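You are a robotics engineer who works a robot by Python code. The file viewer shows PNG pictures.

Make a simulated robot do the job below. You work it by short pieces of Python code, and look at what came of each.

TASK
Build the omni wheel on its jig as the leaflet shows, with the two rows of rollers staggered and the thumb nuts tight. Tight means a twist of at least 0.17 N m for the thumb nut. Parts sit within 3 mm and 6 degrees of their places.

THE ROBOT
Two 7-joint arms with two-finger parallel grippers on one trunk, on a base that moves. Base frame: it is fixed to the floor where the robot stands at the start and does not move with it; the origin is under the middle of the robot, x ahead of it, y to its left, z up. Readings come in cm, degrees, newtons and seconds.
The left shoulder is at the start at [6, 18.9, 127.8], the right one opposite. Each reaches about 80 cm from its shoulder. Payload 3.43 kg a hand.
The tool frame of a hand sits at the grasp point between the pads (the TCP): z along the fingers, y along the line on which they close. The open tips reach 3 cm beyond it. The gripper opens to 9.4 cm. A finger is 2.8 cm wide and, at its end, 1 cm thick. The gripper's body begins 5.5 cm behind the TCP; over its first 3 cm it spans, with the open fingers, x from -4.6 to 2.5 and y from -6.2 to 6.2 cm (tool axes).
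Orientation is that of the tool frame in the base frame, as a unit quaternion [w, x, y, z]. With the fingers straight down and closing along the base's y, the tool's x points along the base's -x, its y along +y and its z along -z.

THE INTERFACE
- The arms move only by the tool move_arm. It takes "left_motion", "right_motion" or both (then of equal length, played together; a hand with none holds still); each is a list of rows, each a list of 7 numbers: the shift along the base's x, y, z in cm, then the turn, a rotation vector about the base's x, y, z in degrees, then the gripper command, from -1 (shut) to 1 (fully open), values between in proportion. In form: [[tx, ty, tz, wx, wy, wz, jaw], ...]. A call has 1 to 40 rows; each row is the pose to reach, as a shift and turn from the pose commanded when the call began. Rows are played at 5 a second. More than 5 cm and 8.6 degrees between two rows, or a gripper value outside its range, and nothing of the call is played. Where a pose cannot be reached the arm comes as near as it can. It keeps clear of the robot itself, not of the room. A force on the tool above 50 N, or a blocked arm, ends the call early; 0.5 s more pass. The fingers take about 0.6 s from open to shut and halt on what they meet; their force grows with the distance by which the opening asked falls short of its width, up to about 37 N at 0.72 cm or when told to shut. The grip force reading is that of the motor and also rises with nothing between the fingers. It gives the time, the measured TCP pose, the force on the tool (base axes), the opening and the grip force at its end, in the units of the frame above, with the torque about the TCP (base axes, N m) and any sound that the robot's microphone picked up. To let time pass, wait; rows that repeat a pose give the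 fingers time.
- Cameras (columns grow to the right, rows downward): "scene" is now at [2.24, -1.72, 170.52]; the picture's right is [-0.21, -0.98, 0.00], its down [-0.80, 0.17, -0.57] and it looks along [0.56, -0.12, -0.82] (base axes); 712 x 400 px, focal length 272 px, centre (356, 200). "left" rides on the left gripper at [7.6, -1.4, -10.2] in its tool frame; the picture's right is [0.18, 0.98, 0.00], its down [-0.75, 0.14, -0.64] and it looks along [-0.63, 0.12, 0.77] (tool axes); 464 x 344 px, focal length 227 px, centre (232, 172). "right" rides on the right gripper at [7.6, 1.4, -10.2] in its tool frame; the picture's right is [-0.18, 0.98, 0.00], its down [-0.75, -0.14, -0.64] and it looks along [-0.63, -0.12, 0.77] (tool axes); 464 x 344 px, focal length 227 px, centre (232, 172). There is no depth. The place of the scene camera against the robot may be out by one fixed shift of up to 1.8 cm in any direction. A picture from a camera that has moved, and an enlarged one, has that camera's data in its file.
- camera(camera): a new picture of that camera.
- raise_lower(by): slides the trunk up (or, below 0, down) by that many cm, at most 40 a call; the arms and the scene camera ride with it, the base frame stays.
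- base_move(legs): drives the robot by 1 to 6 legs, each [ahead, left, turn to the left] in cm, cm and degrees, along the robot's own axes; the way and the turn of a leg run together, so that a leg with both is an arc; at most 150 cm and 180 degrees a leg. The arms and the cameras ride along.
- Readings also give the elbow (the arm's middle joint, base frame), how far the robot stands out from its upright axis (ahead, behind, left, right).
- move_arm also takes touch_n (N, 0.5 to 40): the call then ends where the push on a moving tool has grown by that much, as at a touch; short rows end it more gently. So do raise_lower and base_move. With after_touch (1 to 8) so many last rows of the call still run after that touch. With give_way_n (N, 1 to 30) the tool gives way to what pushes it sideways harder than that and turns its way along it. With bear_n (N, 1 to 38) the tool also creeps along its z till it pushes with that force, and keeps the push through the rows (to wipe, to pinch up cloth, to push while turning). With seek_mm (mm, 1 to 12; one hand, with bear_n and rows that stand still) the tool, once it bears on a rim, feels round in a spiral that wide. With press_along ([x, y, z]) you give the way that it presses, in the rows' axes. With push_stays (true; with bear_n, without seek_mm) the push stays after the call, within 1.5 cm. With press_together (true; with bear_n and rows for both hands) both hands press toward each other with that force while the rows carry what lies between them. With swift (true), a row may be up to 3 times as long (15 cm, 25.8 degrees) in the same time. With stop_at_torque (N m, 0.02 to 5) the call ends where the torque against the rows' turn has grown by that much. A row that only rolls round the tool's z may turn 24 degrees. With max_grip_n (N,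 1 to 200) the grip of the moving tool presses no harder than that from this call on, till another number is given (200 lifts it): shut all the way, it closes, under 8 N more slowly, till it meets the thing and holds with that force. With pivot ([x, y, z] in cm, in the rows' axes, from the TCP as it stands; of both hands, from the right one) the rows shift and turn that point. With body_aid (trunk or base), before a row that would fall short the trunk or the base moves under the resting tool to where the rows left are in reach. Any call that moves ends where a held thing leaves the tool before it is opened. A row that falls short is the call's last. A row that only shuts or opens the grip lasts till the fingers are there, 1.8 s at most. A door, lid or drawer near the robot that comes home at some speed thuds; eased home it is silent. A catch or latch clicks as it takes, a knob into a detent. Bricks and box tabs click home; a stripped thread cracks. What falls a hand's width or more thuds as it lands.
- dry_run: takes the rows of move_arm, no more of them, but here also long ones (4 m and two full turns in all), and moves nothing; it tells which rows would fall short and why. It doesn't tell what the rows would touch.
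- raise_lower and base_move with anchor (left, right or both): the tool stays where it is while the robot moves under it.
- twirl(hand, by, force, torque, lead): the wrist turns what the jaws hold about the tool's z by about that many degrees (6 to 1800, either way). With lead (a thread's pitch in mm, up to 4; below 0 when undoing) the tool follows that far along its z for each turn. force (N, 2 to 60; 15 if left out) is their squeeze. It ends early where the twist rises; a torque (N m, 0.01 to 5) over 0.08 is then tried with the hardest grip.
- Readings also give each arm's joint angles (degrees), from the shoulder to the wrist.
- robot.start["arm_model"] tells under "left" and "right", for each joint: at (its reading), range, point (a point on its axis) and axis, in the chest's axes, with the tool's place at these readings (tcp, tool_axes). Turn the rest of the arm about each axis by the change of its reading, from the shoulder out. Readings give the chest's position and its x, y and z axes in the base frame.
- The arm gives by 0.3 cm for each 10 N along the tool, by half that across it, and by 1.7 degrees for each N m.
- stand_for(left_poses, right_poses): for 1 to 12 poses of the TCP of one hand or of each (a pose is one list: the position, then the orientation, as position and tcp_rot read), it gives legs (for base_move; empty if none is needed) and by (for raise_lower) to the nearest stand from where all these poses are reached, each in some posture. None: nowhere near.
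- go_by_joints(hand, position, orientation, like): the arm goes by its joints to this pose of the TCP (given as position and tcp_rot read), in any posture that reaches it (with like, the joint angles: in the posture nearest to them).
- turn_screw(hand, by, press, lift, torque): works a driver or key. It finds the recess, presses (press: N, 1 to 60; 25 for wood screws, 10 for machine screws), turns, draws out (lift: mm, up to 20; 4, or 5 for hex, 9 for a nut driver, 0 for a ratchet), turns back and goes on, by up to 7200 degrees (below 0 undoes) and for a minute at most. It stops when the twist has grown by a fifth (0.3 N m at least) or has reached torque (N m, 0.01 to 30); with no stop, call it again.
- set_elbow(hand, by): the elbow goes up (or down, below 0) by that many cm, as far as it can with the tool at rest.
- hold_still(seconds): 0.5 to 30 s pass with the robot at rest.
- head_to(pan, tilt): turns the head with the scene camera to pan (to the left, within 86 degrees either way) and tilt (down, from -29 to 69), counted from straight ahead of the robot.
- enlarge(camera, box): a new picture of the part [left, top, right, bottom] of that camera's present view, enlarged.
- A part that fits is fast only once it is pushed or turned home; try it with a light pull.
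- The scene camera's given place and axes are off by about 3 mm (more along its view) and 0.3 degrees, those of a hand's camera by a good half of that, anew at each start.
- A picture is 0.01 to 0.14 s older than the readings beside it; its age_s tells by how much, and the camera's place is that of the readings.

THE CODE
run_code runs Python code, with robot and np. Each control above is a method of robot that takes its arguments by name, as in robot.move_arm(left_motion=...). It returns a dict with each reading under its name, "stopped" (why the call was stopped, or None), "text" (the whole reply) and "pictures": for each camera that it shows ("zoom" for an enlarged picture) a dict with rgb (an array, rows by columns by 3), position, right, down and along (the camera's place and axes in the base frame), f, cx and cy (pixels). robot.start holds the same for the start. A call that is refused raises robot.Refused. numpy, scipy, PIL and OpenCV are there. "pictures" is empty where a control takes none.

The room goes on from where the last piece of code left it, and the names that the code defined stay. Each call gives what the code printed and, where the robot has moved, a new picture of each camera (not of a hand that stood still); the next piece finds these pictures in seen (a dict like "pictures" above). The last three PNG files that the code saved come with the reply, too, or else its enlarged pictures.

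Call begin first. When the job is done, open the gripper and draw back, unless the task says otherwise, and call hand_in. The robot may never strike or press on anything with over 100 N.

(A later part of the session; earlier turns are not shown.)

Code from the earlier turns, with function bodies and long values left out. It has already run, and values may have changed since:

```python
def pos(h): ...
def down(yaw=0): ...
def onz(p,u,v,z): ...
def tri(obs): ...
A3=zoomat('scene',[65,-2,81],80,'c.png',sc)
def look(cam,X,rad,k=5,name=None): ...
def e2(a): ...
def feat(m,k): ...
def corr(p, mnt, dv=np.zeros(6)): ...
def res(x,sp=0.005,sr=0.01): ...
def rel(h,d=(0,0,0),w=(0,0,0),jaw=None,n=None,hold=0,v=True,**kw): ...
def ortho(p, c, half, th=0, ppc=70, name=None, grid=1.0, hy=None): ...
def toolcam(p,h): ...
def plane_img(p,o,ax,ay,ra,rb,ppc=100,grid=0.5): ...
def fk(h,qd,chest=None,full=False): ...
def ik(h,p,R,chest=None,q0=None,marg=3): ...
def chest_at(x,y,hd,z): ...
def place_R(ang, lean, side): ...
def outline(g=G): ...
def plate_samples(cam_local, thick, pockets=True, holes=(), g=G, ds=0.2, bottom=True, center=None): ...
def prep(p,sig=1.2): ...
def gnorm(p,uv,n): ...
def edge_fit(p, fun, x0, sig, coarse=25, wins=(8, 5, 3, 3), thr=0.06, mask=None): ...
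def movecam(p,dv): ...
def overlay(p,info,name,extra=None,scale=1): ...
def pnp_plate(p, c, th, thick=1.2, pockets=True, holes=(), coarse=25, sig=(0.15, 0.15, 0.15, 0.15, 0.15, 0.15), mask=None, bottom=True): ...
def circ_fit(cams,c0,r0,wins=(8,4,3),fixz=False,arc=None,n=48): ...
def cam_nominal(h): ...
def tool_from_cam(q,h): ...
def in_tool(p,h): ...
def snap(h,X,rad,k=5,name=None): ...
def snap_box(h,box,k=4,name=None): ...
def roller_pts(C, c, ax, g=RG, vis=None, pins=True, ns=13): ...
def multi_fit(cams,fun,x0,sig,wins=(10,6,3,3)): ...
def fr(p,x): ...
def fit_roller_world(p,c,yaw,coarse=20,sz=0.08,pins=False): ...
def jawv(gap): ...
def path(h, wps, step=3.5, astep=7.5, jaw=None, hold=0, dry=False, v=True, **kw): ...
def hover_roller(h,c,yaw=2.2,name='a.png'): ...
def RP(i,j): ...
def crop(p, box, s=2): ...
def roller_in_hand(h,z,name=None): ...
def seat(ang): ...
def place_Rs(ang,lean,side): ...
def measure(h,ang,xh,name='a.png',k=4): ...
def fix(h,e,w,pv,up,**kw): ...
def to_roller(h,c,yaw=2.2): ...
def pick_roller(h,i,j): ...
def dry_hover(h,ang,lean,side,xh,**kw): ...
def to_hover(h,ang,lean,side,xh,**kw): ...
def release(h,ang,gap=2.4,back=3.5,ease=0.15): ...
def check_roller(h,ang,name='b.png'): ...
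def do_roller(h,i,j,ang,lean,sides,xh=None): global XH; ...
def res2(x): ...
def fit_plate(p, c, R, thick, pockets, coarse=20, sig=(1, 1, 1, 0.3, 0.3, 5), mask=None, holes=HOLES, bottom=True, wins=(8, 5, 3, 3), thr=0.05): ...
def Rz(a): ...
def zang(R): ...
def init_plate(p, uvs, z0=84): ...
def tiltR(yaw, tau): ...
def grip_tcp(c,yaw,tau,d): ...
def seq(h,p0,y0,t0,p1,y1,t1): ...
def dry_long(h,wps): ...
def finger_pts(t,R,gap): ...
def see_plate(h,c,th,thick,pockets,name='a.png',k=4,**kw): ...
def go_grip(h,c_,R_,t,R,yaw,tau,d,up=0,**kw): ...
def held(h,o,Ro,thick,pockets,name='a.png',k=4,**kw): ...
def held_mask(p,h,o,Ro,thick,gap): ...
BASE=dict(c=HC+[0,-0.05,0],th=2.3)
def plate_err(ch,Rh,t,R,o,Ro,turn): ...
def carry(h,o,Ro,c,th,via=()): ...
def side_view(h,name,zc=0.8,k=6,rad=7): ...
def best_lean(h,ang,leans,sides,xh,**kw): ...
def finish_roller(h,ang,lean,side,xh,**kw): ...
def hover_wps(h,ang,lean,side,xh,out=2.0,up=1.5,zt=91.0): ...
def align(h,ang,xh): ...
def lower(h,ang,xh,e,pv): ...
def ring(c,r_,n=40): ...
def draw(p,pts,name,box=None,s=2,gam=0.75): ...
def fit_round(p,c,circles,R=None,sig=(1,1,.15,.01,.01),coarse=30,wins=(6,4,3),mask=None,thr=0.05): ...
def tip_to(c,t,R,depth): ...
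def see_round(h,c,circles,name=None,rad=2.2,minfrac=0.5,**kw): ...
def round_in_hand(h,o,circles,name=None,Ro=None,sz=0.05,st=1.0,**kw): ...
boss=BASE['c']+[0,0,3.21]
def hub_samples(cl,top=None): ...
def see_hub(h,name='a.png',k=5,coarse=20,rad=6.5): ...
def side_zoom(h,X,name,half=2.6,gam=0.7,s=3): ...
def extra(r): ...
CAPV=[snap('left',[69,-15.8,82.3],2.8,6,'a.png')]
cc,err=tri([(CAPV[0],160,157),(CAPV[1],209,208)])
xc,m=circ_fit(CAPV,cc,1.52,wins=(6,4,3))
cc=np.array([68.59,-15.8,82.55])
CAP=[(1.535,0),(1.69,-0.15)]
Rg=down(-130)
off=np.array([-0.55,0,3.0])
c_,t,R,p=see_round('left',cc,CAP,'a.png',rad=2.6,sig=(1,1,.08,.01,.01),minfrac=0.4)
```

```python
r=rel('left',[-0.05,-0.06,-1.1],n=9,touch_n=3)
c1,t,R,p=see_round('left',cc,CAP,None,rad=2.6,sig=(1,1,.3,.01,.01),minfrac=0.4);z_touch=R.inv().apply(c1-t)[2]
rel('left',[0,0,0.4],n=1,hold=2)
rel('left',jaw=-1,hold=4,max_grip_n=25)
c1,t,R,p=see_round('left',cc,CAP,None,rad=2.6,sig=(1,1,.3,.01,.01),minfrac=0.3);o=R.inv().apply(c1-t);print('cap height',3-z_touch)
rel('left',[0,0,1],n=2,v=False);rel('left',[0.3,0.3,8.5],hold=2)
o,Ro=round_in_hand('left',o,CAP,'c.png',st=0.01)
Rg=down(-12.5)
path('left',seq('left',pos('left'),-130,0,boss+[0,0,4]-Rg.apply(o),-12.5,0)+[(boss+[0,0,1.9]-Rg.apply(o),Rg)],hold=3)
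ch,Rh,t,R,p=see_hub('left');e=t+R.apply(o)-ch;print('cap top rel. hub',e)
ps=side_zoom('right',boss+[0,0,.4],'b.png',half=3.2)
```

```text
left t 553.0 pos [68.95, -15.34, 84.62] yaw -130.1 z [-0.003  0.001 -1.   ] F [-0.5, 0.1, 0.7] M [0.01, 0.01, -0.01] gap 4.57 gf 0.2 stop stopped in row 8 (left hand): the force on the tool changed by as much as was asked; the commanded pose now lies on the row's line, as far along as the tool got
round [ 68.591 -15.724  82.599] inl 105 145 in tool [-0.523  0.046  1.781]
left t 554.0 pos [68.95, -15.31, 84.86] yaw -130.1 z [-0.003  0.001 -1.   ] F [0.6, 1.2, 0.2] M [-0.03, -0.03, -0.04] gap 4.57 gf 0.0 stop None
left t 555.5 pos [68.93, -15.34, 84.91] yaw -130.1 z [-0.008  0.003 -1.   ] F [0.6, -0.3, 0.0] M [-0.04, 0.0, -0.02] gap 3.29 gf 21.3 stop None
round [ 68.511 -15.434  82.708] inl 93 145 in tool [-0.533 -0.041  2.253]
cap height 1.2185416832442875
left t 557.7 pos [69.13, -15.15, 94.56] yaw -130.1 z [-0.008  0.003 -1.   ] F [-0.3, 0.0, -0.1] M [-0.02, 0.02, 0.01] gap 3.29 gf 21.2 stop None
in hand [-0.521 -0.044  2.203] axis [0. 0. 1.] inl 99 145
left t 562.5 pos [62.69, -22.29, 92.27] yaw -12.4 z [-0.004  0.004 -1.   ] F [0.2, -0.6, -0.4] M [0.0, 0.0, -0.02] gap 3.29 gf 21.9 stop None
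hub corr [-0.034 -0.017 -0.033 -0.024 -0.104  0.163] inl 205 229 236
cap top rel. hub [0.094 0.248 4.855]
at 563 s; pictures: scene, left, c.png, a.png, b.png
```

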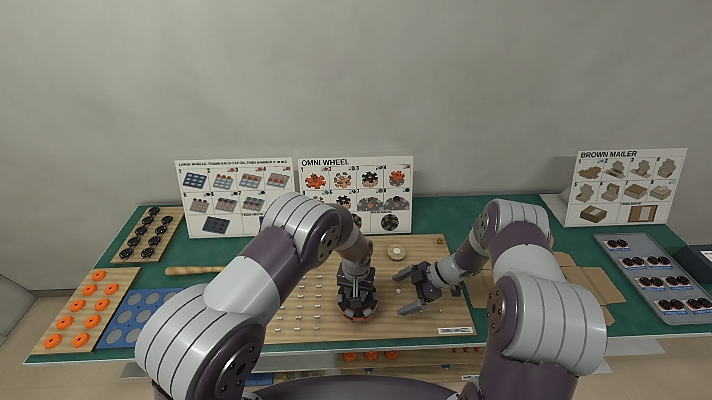

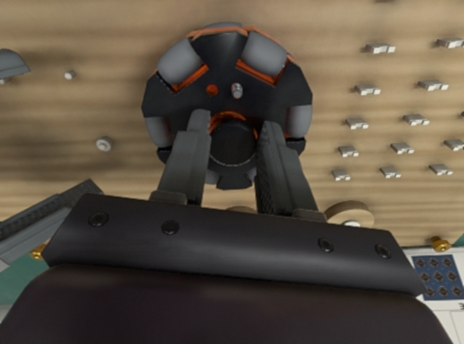

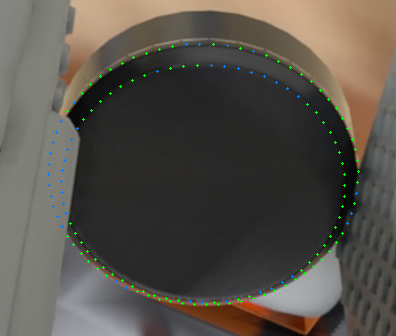

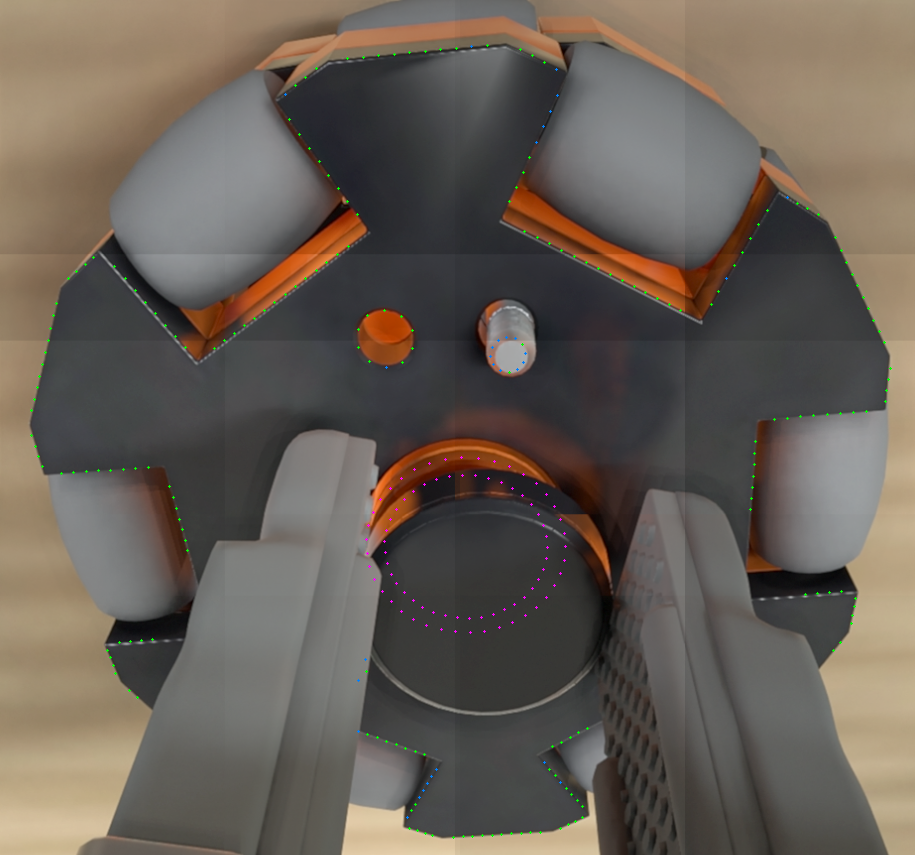

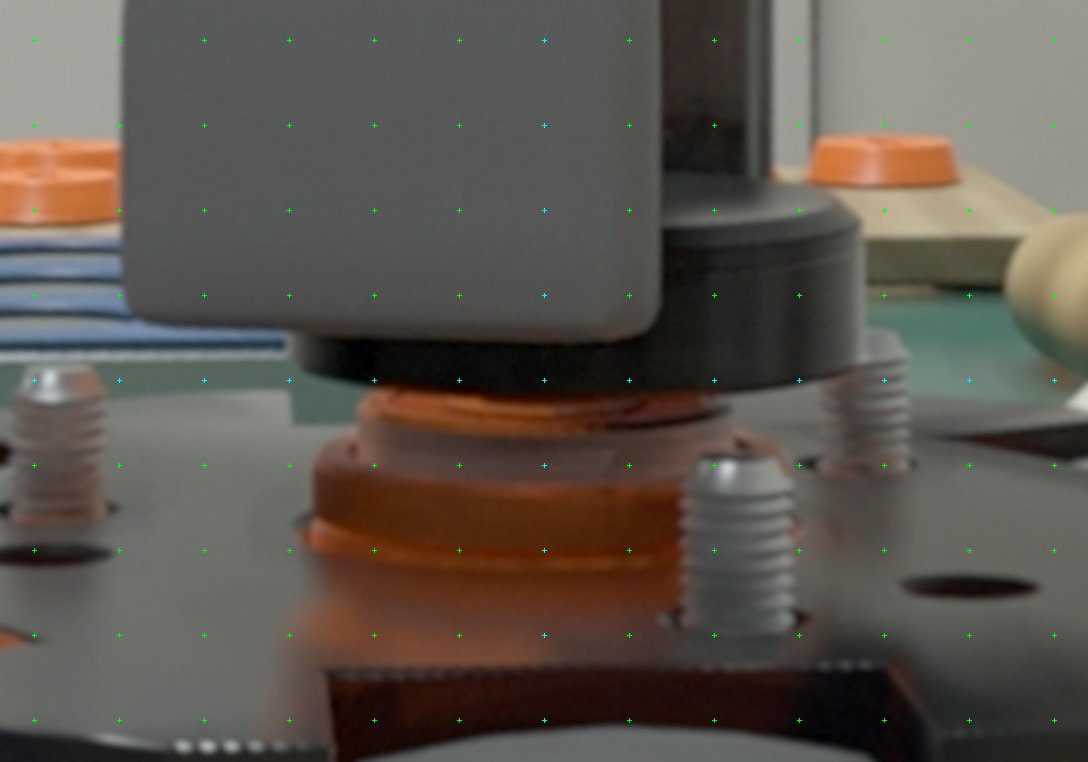

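```python
o=o+0.2*np.array([-0.62,0.12,1.0]);print(o)
o,Ro=round_in_hand('left',o,CAP,None,st=0.01,sz=0.002)
rel('left',[-0.15,-0.23,-0.40],n=2,hold=3)
ch,Rh,t,R,p=see_hub('left');e=t+R.apply(o)-ch;print('cap top rel. hub',e)
ps=side_zoom('right',boss+[0,0,.4],'b.png',half=3.2)
```

```text
[-0.645 -0.02   2.403]
in hand [-0.633 -0.017  2.402] axis [-0.  0.  1.] inl 89 145
left t 563.6 pos [62.36, -22.48, 91.78] yaw -12.5 z [-0.004  0.004 -1.   ] F [0.0, 0.2, 0.3] M [0.01, 0.03, -0.03] gap 3.29 gf 21.4 stop None
hub corr [ 0.103 -0.111  0.07  -0.021 -0.147  0.298] inl 203 228 237
cap top rel. hub [0.074 0.083 4.211]
at 564 s; pictures: scene, left, a.png, b.png
```

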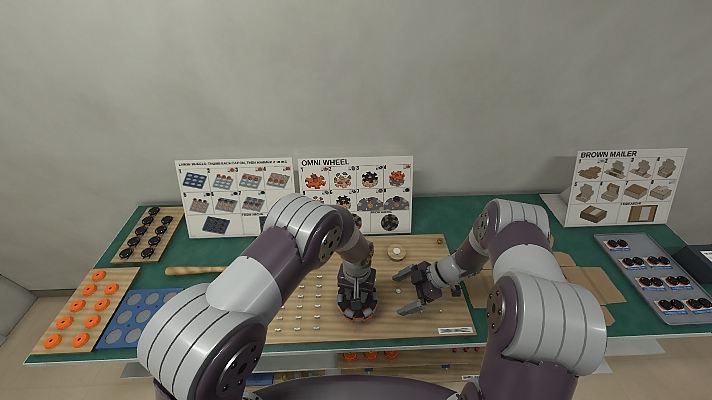

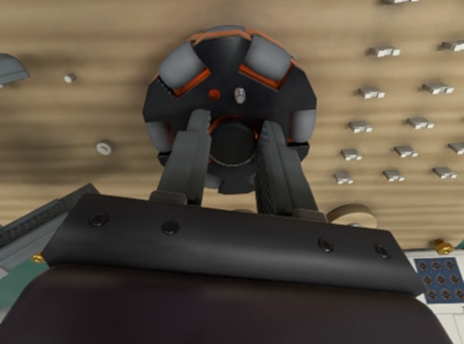

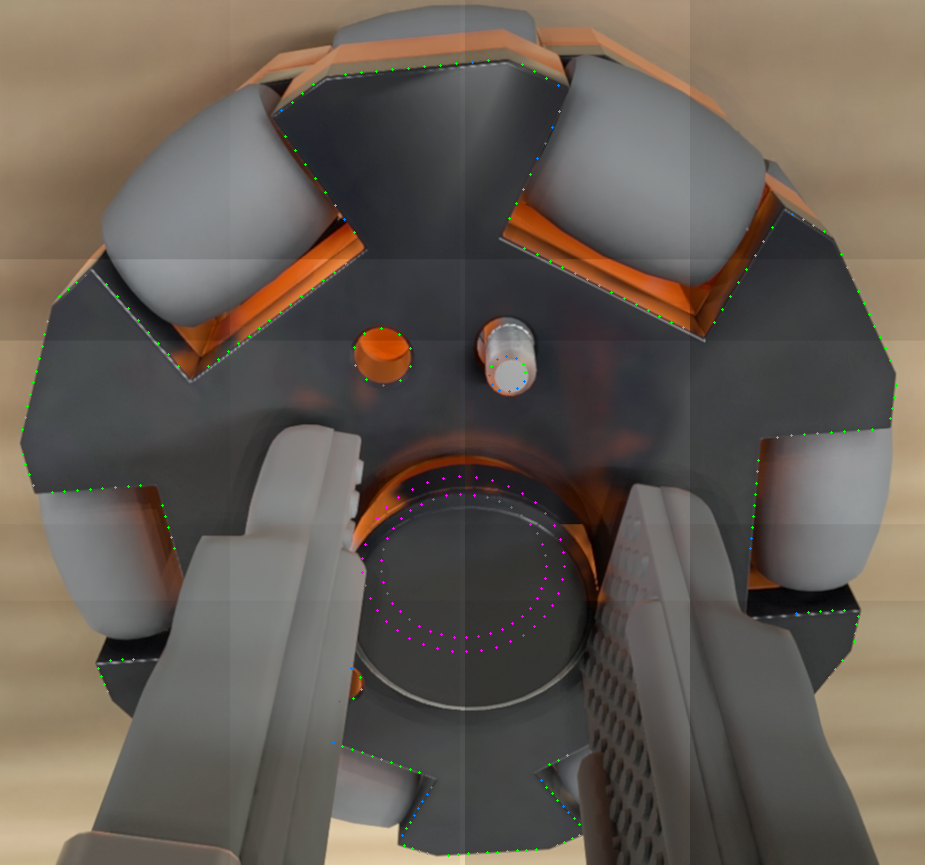

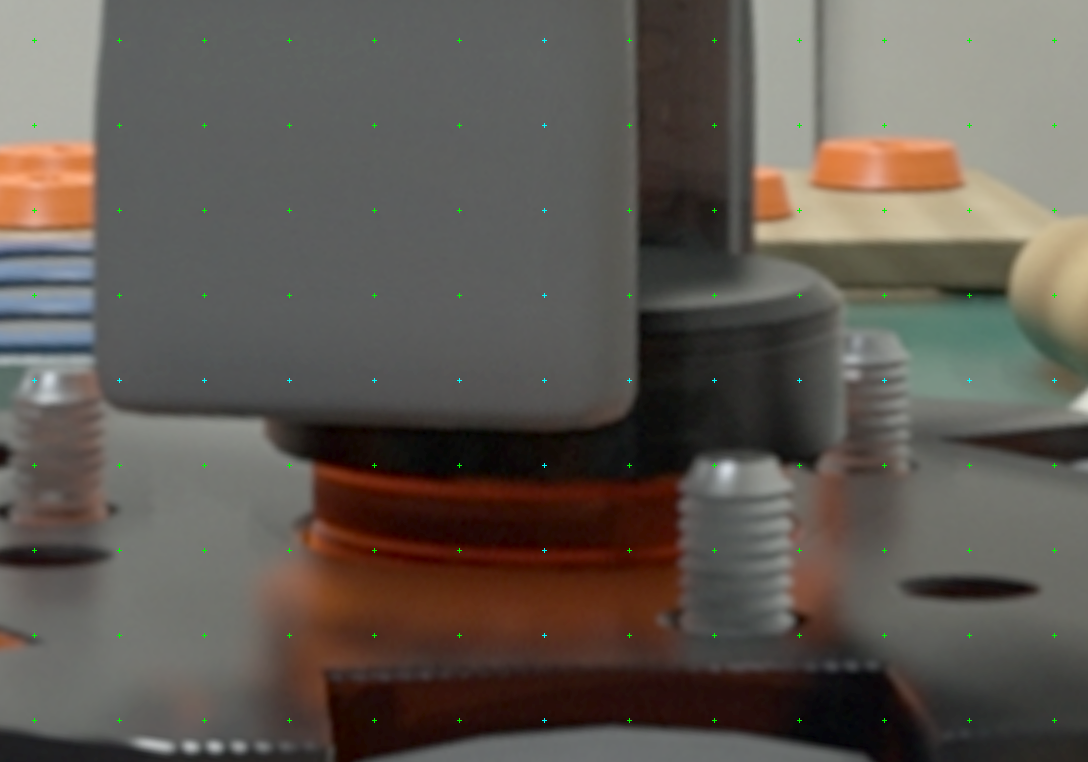

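```python
r=rel('left',[0,-0.04,-0.75],n=8,hold=1,touch_n=8);extra(r)
ch,Rh,t,R,p=see_hub('left');e=t+R.apply(o)-ch;print('cap top rel. hub',e)
ps=side_zoom('right',boss+[0,0,.4],'b.png',half=3.2)
```

```text
left t 566.0 pos [62.4, -22.49, 91.43] yaw -12.5 z [-0.004  0.004 -1.   ] F [0.1, 0.4, 1.0] M [-0.02, 0.01, 0.01] gap 3.29 gf 21.3 stop stopped in row 9 (left hand): the force on the tool changed by as much as was asked; the commanded pose now lies on the row's line, as far along as the tool got
["stopped in row 9 (left hand): the force on the tool changed by as much as was asked; the commanded pose now lies on the row's line, as far along as the tool got"]
hub corr [ 0.016 -0.05   0.154 -0.005 -0.123  0.224] inl 203 223 234
cap top rel. hub [ 0.028 -0.012  3.768]
at 566 s; pictures: scene, left, a.png, b.png
```

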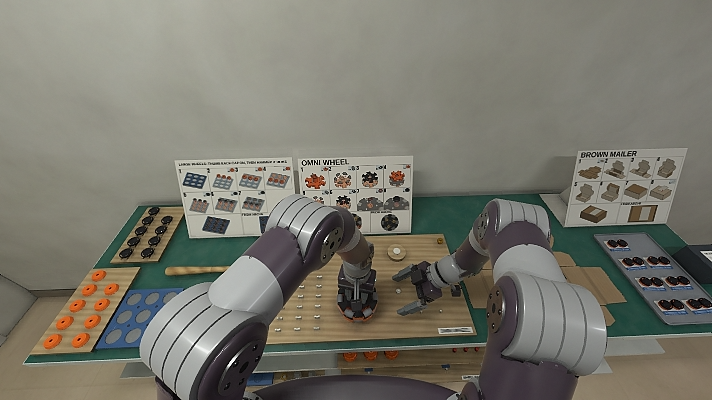

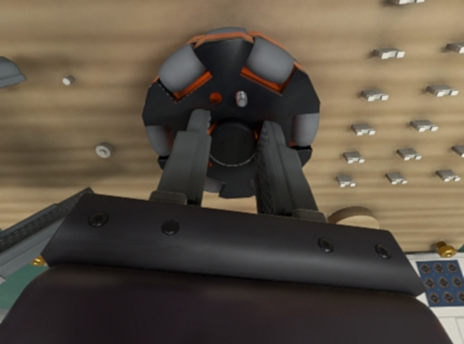

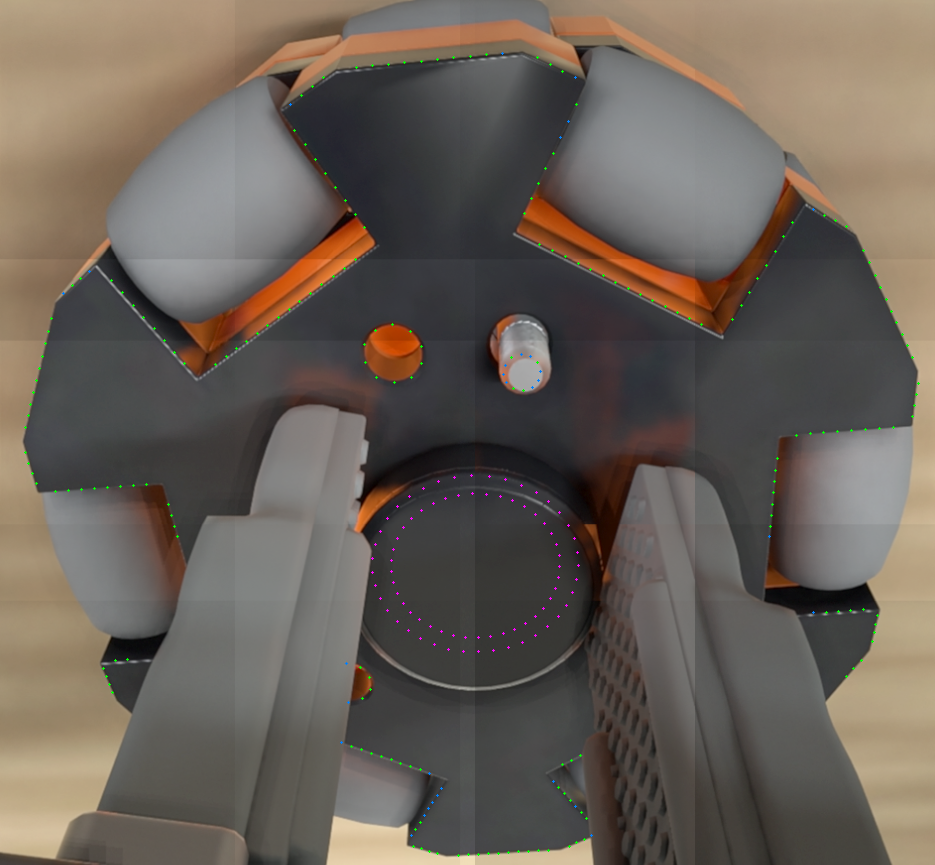

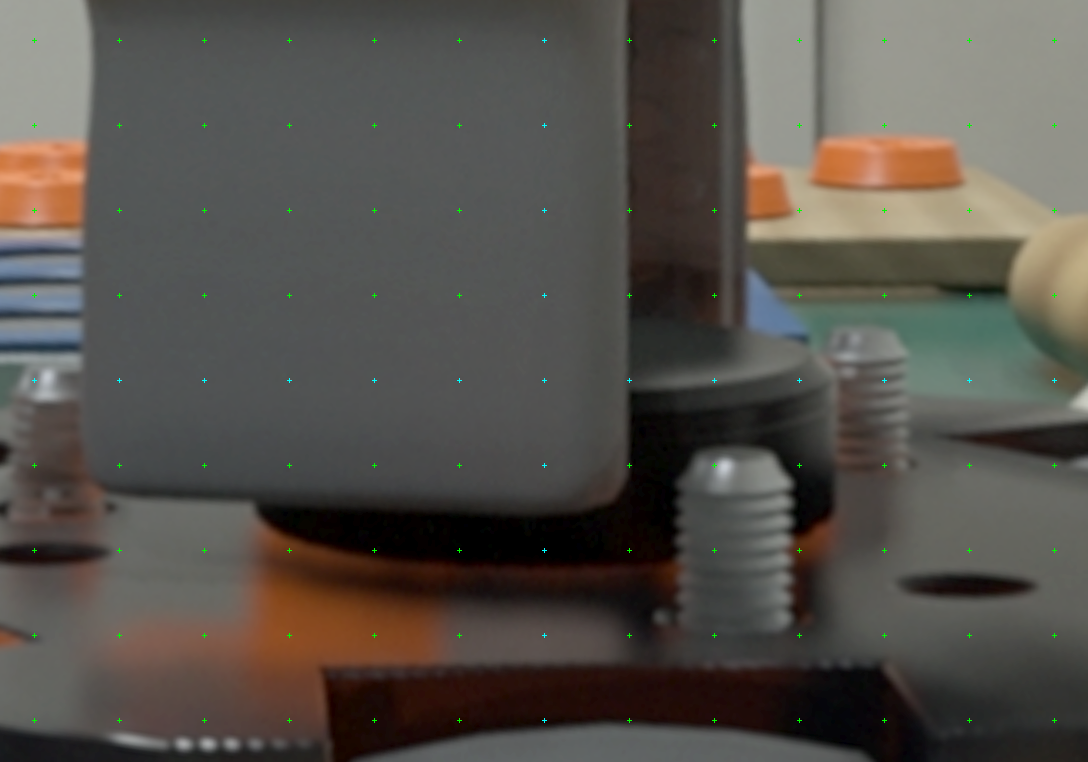

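```python
rel('left',[0,0,0.03],jaw=jawv(3.8),hold=4)
rel('left',[0,0,2.2],n=3,hold=1,v=False)
ps=side_zoom('right',boss+[0,0,.4],'a.png',half=3.2)
ch,Rh,t,R,p=see_hub('left',None)
rel('left',np.r_[(ch-t-R.apply([0,0,3]))[:2],0],jaw=-1,n=2,hold=3,max_grip_n=15)
r=rel('left',[0,0,-2.2],n=12,touch_n=4);extra(r)
for i in range(4):
    r=rel('left',[0,0,-0.2],n=2,hold=2);extra(r)
    if r['left_contact_force'][2]>24: break
rel('left',[0,0,3],n=3,hold=1)
ps=side_zoom('right',boss+[0,0,.4],'b.png',half=3.2)
```

```text
left t 567.4 pos [62.44, -22.63, 91.43] yaw -12.5 z [-0.007  0.011 -1.   ] F [0.2, -0.9, 0.8] M [0.02, -0.01, -0.04] gap 3.78 gf 0.0 stop None
hub corr [ 0.043 -0.109  0.058 -0.043 -0.026  0.225] inl 207 227 236
left t 569.8 pos [62.98, -22.76, 93.74] yaw -12.4 z [-0.003  0.008 -1.   ] F [0.6, 0.8, 0.4] M [0.01, 0.0, -0.02] gap 1.07 gf 0.1 stop None
left t 572.6 pos [62.94, -22.83, 91.87] yaw -12.4 z [-0.005  0.009 -1.   ] F [0.5, -0.3, -0.2] M [0.0, -0.02, 0.02] gap 0.01 gf 14.3 stop stopped in row 12 (left hand): the force on the tool changed by as much as was asked; the commanded pose now lies on the row's line, as far along as the tool got
["stopped in row 12 (left hand): the force on the tool changed by as much as was asked; the commanded pose now lies on the row's line, as far along as the tool got"]
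left t 573.5 pos [62.92, -22.82, 91.85] yaw -12.3 z [-0.004  0.004 -1.   ] F [-1.9, -1.5, 4.3] M [0.0, 0.02, 0.02] gap 0.01 gf 15.1 stop None
[]
left t 574.4 pos [62.94, -22.82, 91.85] yaw -12.5 z [-0.005  0.007 -1.   ] F [-5.0, 0.1, 7.3] M [-0.03, 0.06, 0.0] gap 0.01 gf 14.7 stop None
[]
left t 575.3 pos [62.93, -22.82, 91.84] yaw -12.5 z [-0.003  0.006 -1.   ] F [-2.8, 1.4, 14.5] M [0.04, 0.07, -0.01] gap 0.01 gf 14.9 stop None
[]
left t 576.2 pos [62.93, -22.82, 91.84] yaw -12.5 z [-0.001  0.006 -1.   ] F [-3.1, 1.1, 17.5] M [0.03, 0.07, -0.05] gap 0.01 gf 14.3 stop None
[]
left t 577.3 pos [62.89, -22.71, 94.18] yaw -12.4 z [-0.006  0.005 -1.   ] F [0.3, -0.7, -0.5] M [0.0, -0.02, -0.02] gap 0.01 gf 14.8 stop None
at 577 s; pictures: scene, left, a.png, b.png
```

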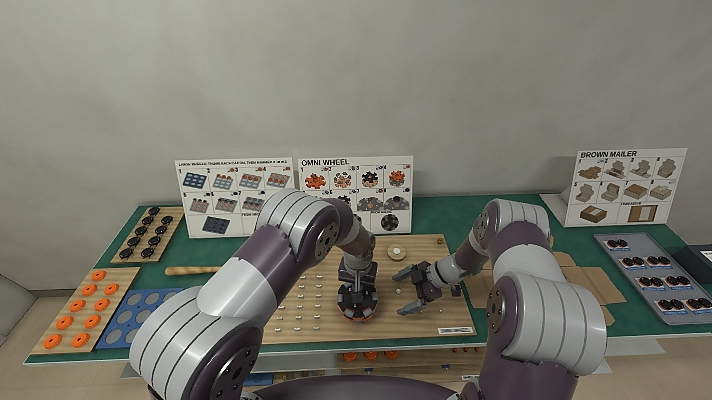

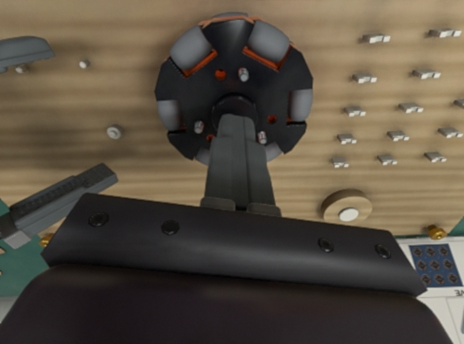

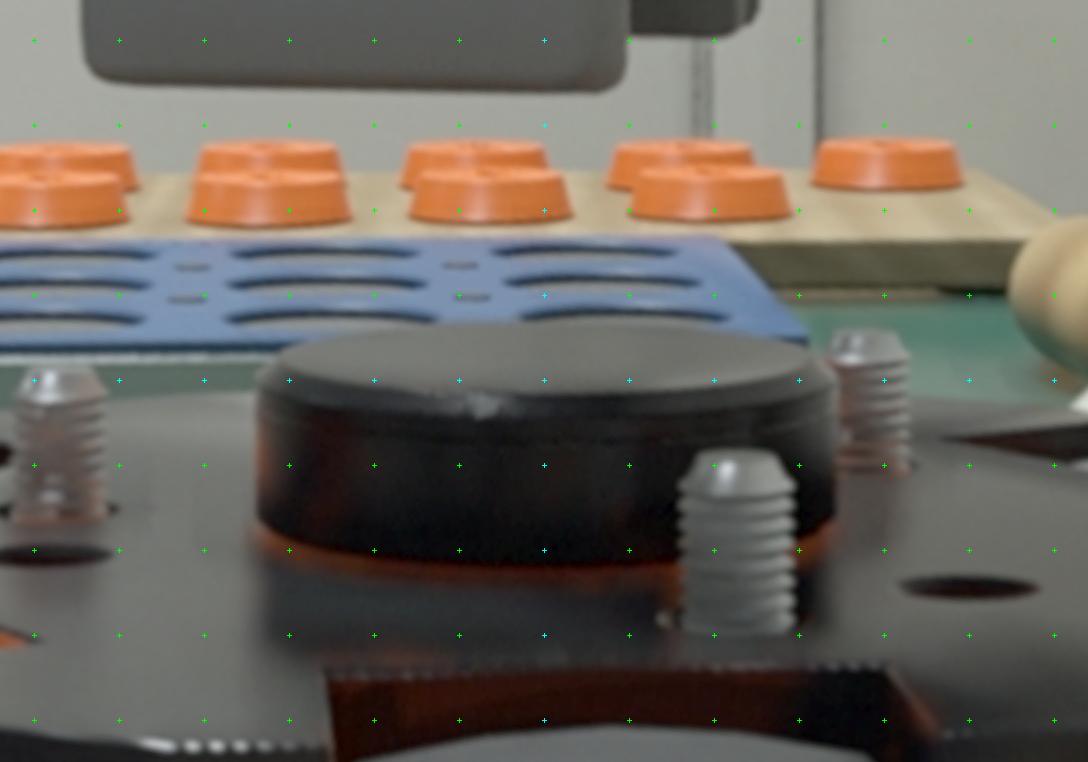

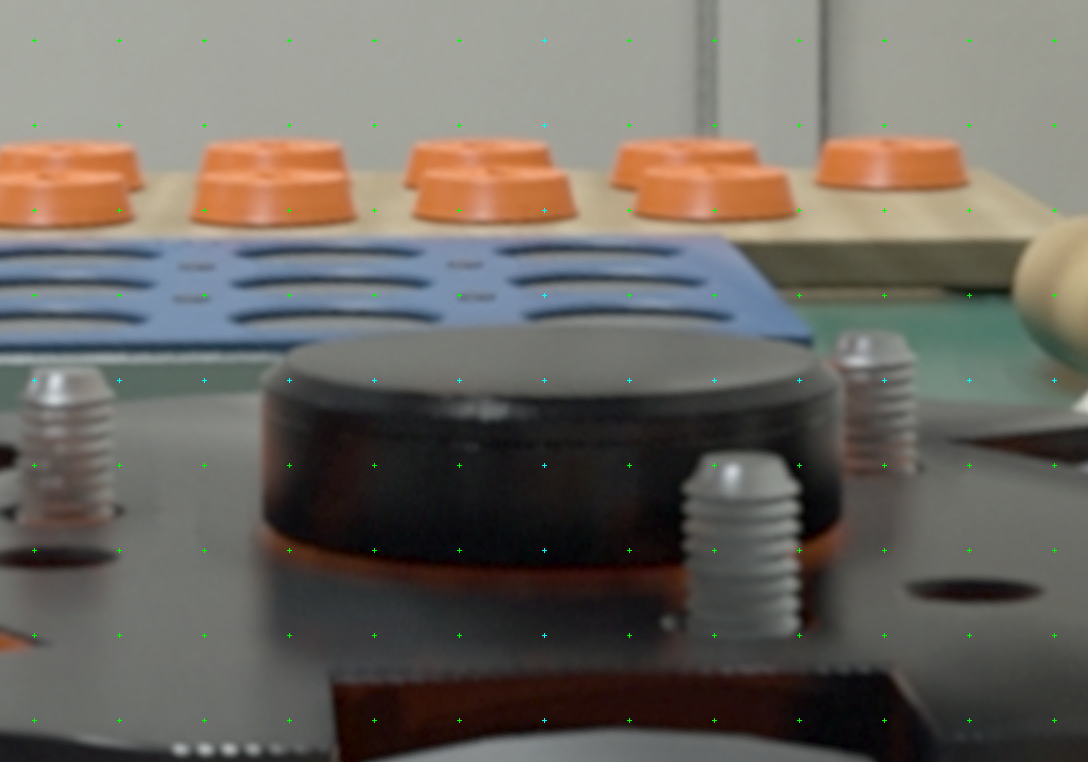

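```python
r=rel('left',[0,0,-2.6],n=10,touch_n=4);extra(r)
for i in range(6):
    r=rel('left',[0,0,-0.3],n=2,hold=2);extra(r)
    if r['left_contact_force'][2]>31: break
rel('left',[0,0,3.5],n=4,hold=1)
ps=side_zoom('right',boss+[0,0,.4],'a.png',half=3.2)
```

```text
left t 580.0 pos [62.92, -22.76, 91.93] yaw -12.4 z [-0.006  0.005 -1.   ] F [-0.5, -0.9, 0.0] M [0.01, -0.02, 0.0] gap 0.01 gf 14.8 stop stopped in row 10 (left hand): the force on the tool changed by as much as was asked; the commanded pose now lies on the row's line, as far along as the tool got
["stopped in row 10 (left hand): the force on the tool changed by as much as was asked; the commanded pose now lies on the row's line, as far along as the tool got"]
left t 580.9 pos [62.9, -22.78, 91.91] yaw -12.4 z [-0.003  0.01  -1.   ] F [-1.4, 3.8, 9.9] M [0.08, 0.04, 0.02] gap 0.01 gf 14.4 stop None
[]
left t 581.8 pos [62.9, -22.77, 91.9] yaw -12.4 z [-0.003  0.01  -1.   ] F [-2.7, 1.2, 15.5] M [0.02, 0.04, 0.02] gap 0.01 gf 14.7 stop None
[]
left t 582.7 pos [62.9, -22.77, 91.89] yaw -12.4 z [-0.001  0.01  -1.   ] F [-3.4, 2.7, 22.4] M [0.1, 0.09, -0.01] gap 0.01 gf 14.8 stop None
[]
left t 583.6 pos [62.9, -22.77, 91.88] yaw -12.3 z [ 0.003  0.008 -1.   ] F [-4.0, 3.2, 29.2] M [0.15, 0.14, -0.03] gap 0.01 gf 15.0 stop None
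[]
left t 584.5 pos [62.89, -22.77, 91.88] yaw -12.5 z [ 0.003  0.006 -1.   ] F [-5.1, 2.2, 37.2] M [0.07, 0.19, -0.03] gap 0.01 gf 14.6 stop None
[]
left t 585.7 pos [62.87, -22.88, 93.9] yaw -12.4 z [-0.001  0.006 -1.   ] F [-0.1, 0.0, -0.7] M [-0.05, 0.01, -0.02] gap 0.01 gf 14.5 stop None
at 586 s; pictures: scene, a.png
```

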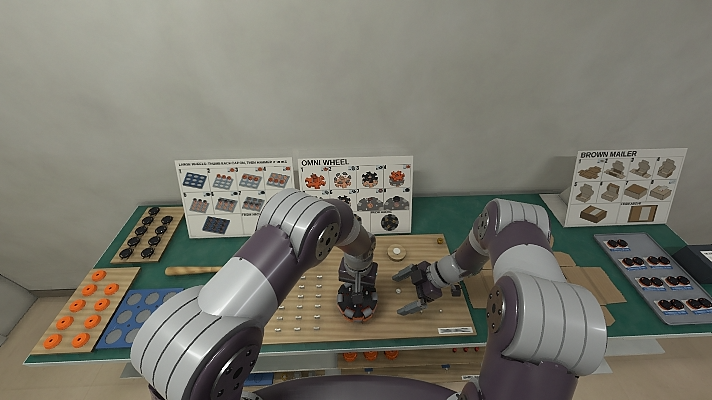

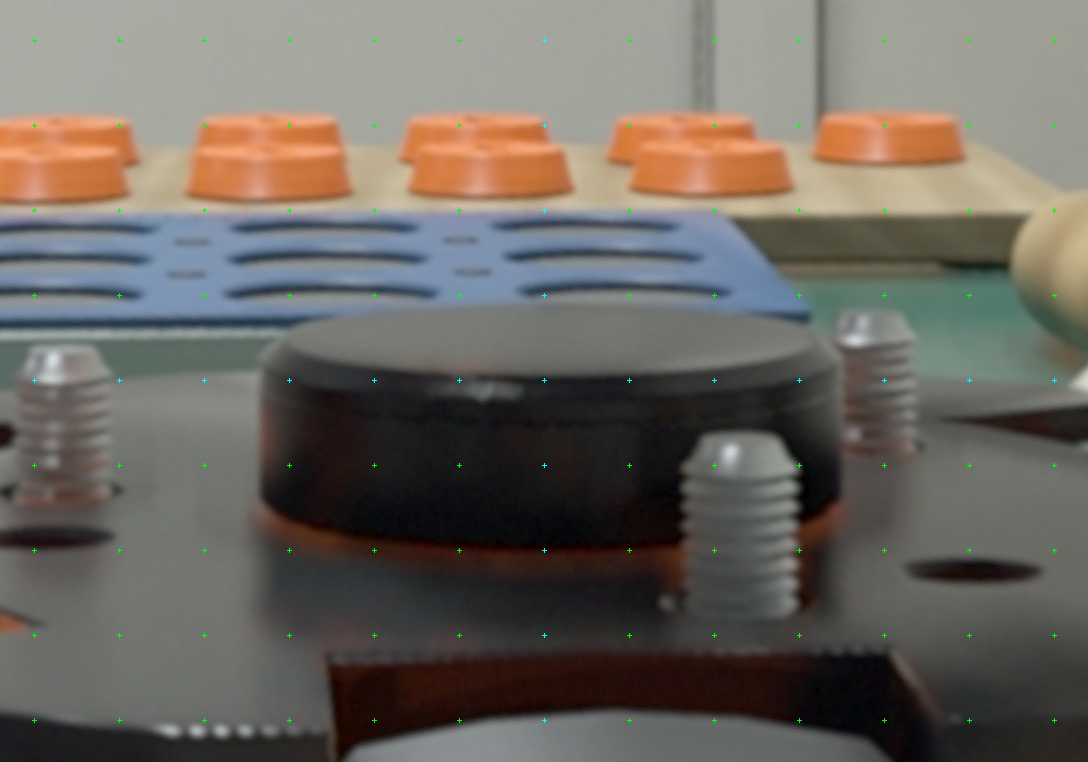

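```python
rel('left',jaw=jawv(4.2),hold=3,v=False)
ch,Rh,t,R,p=see_hub('left',None)
tgt=ch+[0.03,0.0,3.77]-R.apply([-0.62,0,2.45])
rel('left',np.r_[(tgt-t)[:2],-0.8],n=2,hold=2,v=False)
ch,Rh,t,R,p=see_hub('left',None);tgt=ch+[0.03,0.0,3.77]-R.apply([-0.62,0,2.45]);print(tgt-t)
r=rel('left',tgt-t,n=5,hold=2,touch_n=4)
rel('left',jaw=-1,hold=5,max_grip_n=20)
ps=side_zoom('right',boss+[0,0,.4],'a.png',half=3.2)
for i in range(3):
    r=rel('left',[0,0,0.08],n=1,hold=5);extra(r)
    if r['left_contact_force'][2]<-2.5: break
ps=side_zoom('right',boss+[0,0,.4],'b.png',half=3.2)
```

```text
hub corr [ 0.082 -0.035  0.13  -0.03  -0.185  0.095] inl 226 249 257
hub corr [ 0.069 -0.095  0.024  0.003 -0.095  0.045] inl 203 226 231
[-0.05   0.008 -1.665]
left t 589.4 pos [62.36, -22.47, 91.48] yaw -12.4 z [-0.003  0.008 -1.   ] F [0.0, -0.1, 0.1] M [0.01, 0.03, 0.02] gap 4.18 gf 0.0 stop None
left t 591.2 pos [62.26, -22.37, 91.41] yaw -12.4 z [-0.005  0.007 -1.   ] F [-2.2, -1.9, 0.1] M [-0.06, 0.07, -0.01] gap 3.3 gf 18.5 stop None
left t 592.5 pos [62.28, -22.36, 91.42] yaw -12.5 z [-0.008  0.005 -1.   ] F [-1.7, -0.6, 0.6] M [-0.04, 0.1, -0.01] gap 3.3 gf 18.5 stop None
[]
left t 593.8 pos [62.31, -22.44, 91.46] yaw -12.4 z [-0.005  0.007 -1.   ] F [0.6, -0.1, -1.2] M [0.01, 0.05, -0.01] gap 3.3 gf 18.4 stop None
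[]
left t 595.1 pos [62.41, -22.4, 91.66] yaw -12.4 z [-0.006  0.005 -1.   ] F [0.1, 0.2, -1.1] M [0.0, 0.01, -0.01] gap 3.3 gf 19.0 stop None
[]
at 595 s; pictures: scene, left, a.png, b.png
```

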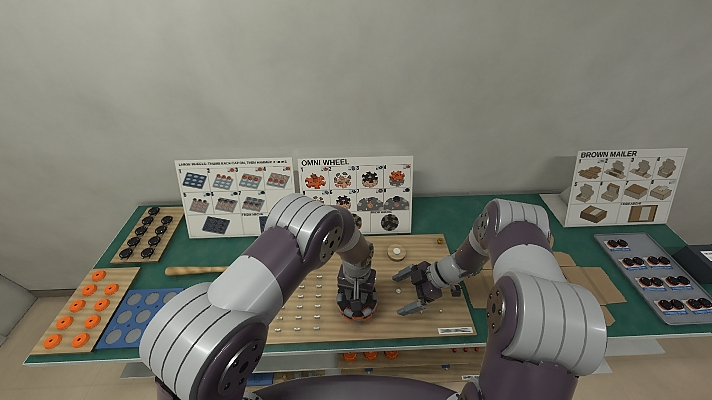

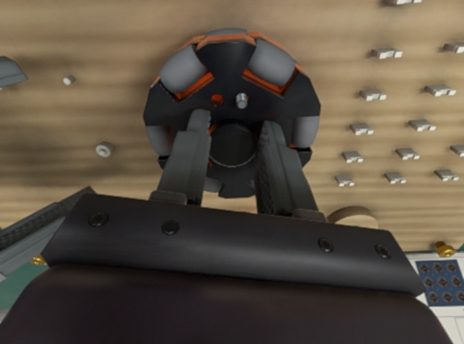

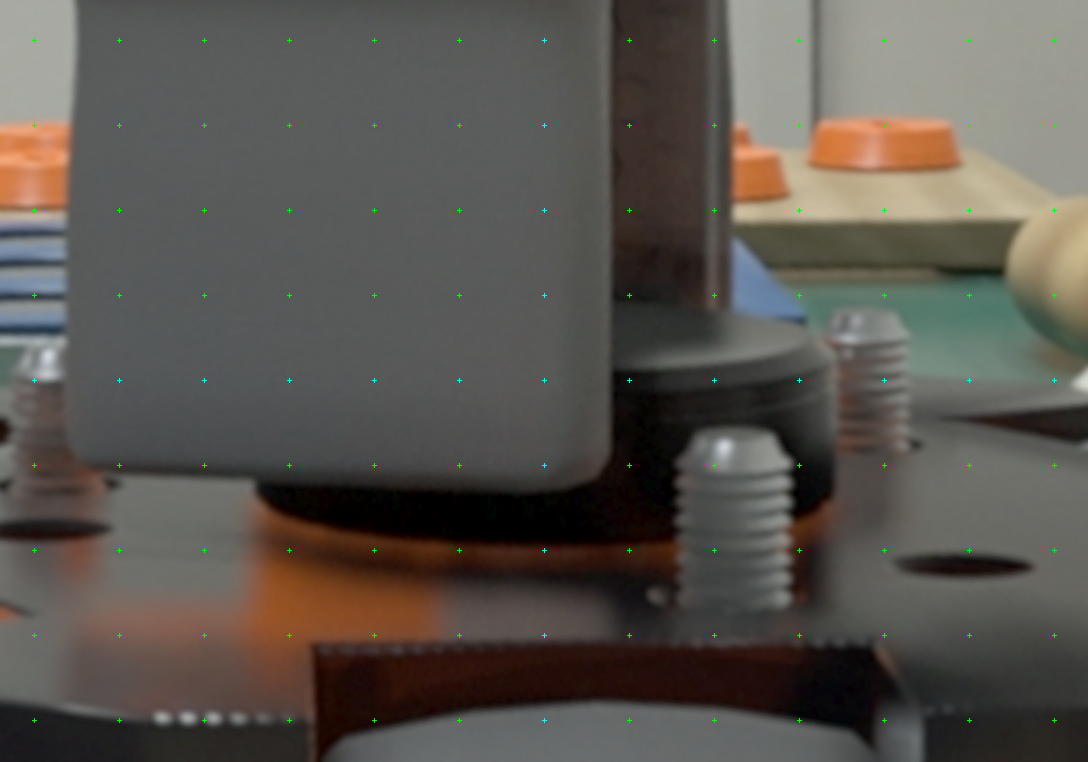

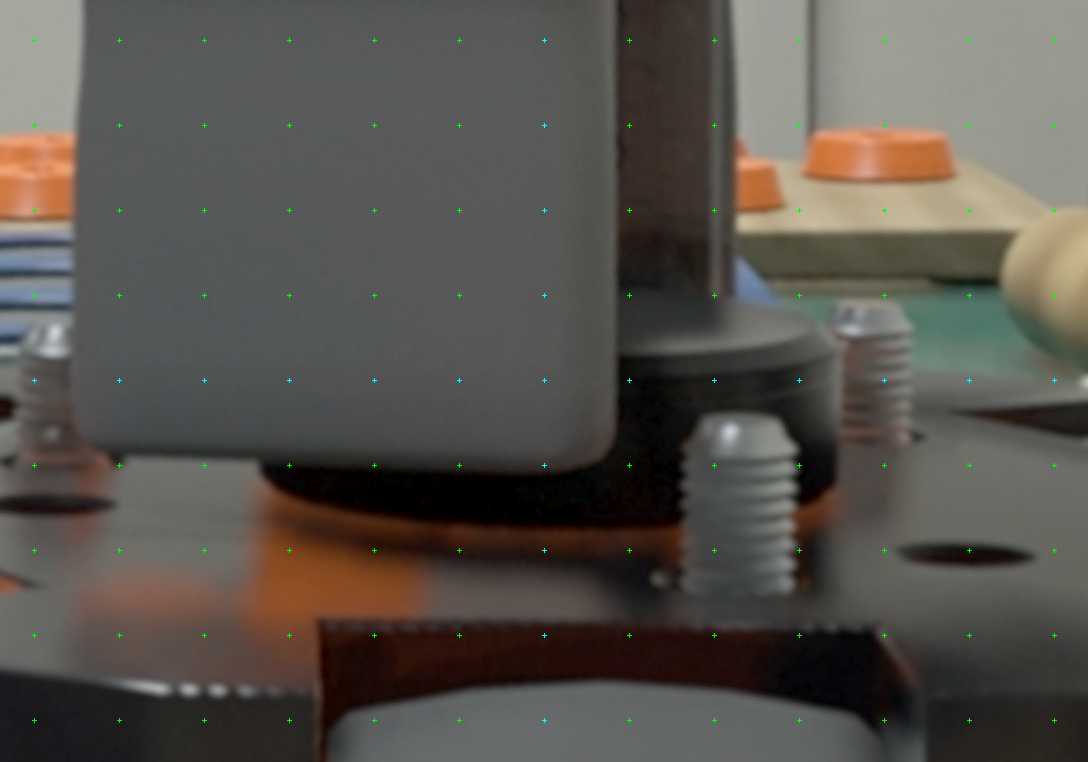

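```python
r=rel('left',[0,0,-0.4],n=4,hold=2,touch_n=6)
rel('left',jaw=jawv(3.9),hold=4)
rel('left',[0,0,3.5],n=4,hold=1)
ch,Rh,t,R,p=see_hub('left','b.png');print(ch,zang(Rh))
ps=side_view('right','a.png')
```

```text
left t 596.5 pos [62.25, -22.41, 91.49] yaw -12.4 z [-0.005  0.007 -1.   ] F [-3.9, -0.9, 1.8] M [0.0, 0.07, -0.02] gap 3.3 gf 18.3 stop None
left t 597.9 pos [62.31, -22.44, 91.22] yaw -12.4 z [ 0.001  0.006 -1.   ] F [-0.4, -0.4, 0.1] M [-0.01, -0.01, -0.03] gap 3.91 gf 0.0 stop None
left t 599.2 pos [62.38, -22.5, 94.91] yaw -12.4 z [ 0.001  0.006 -1.   ] F [-0.1, -0.1, 0.4] M [0.03, -0.05, 0.0] gap 3.91 gf 0.0 stop None
hub corr [ 0.093  0.017  0.156  0.082 -0.129 -0.765] inl 230 248 258
[ 63.05  -22.478  85.286] 1.7345109139556307
at 599 s; pictures: scene, left, b.png, a.png
```

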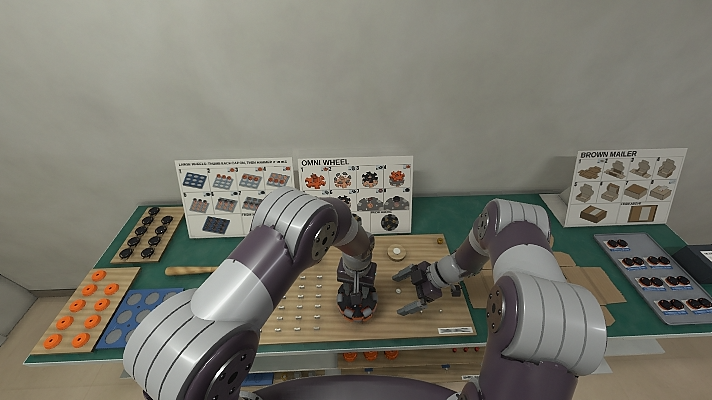

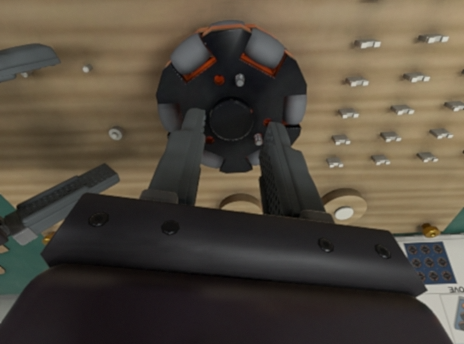

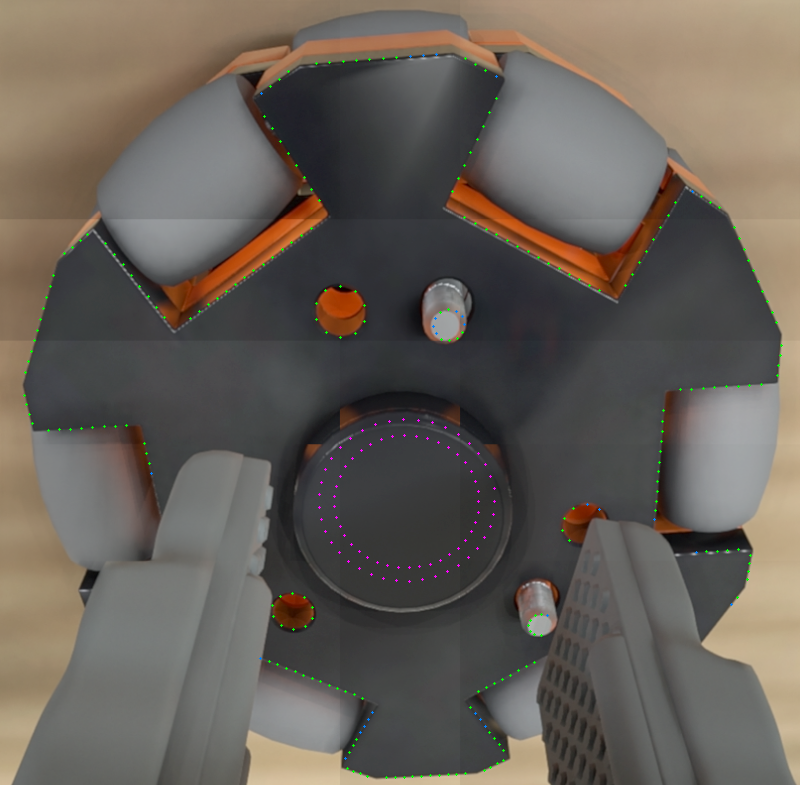

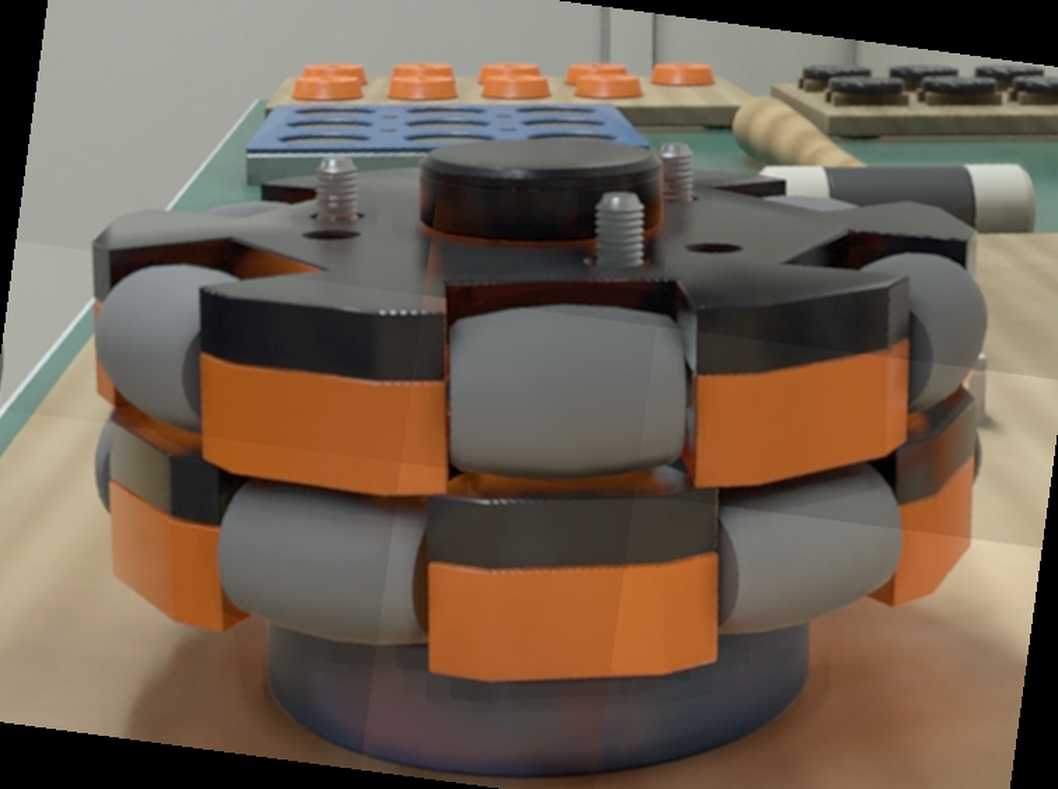

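```python
path('right',[(pos('right')+[0,-3.5,1],None)],v=False)
BASE['th']=2.0
NUT=[(0.337,0),(1.06,0,(110,250))]
n2=onz(A3,130,121,83.45);print(n2)
Rg=down(20)
path('left',[([66,0,97],Rg),(n2+[0,0,4]-Rg.apply([0,0,3]),Rg)],jaw=jawv(3.6),hold=3)
p=snap('left',n2,3.0,6,'a.png')
```

```text
[68.408 10.373 83.45 ]
left t 603.7 pos [68.46, 10.55, 90.39] yaw 19.8 z [ 0.004  0.001 -1.   ] F [0.4, 0.7, 0.2] M [-0.01, -0.03, -0.03] gap 3.6 gf 0.0 stop None
at 604 s; pictures: scene, right, left, a.png
```

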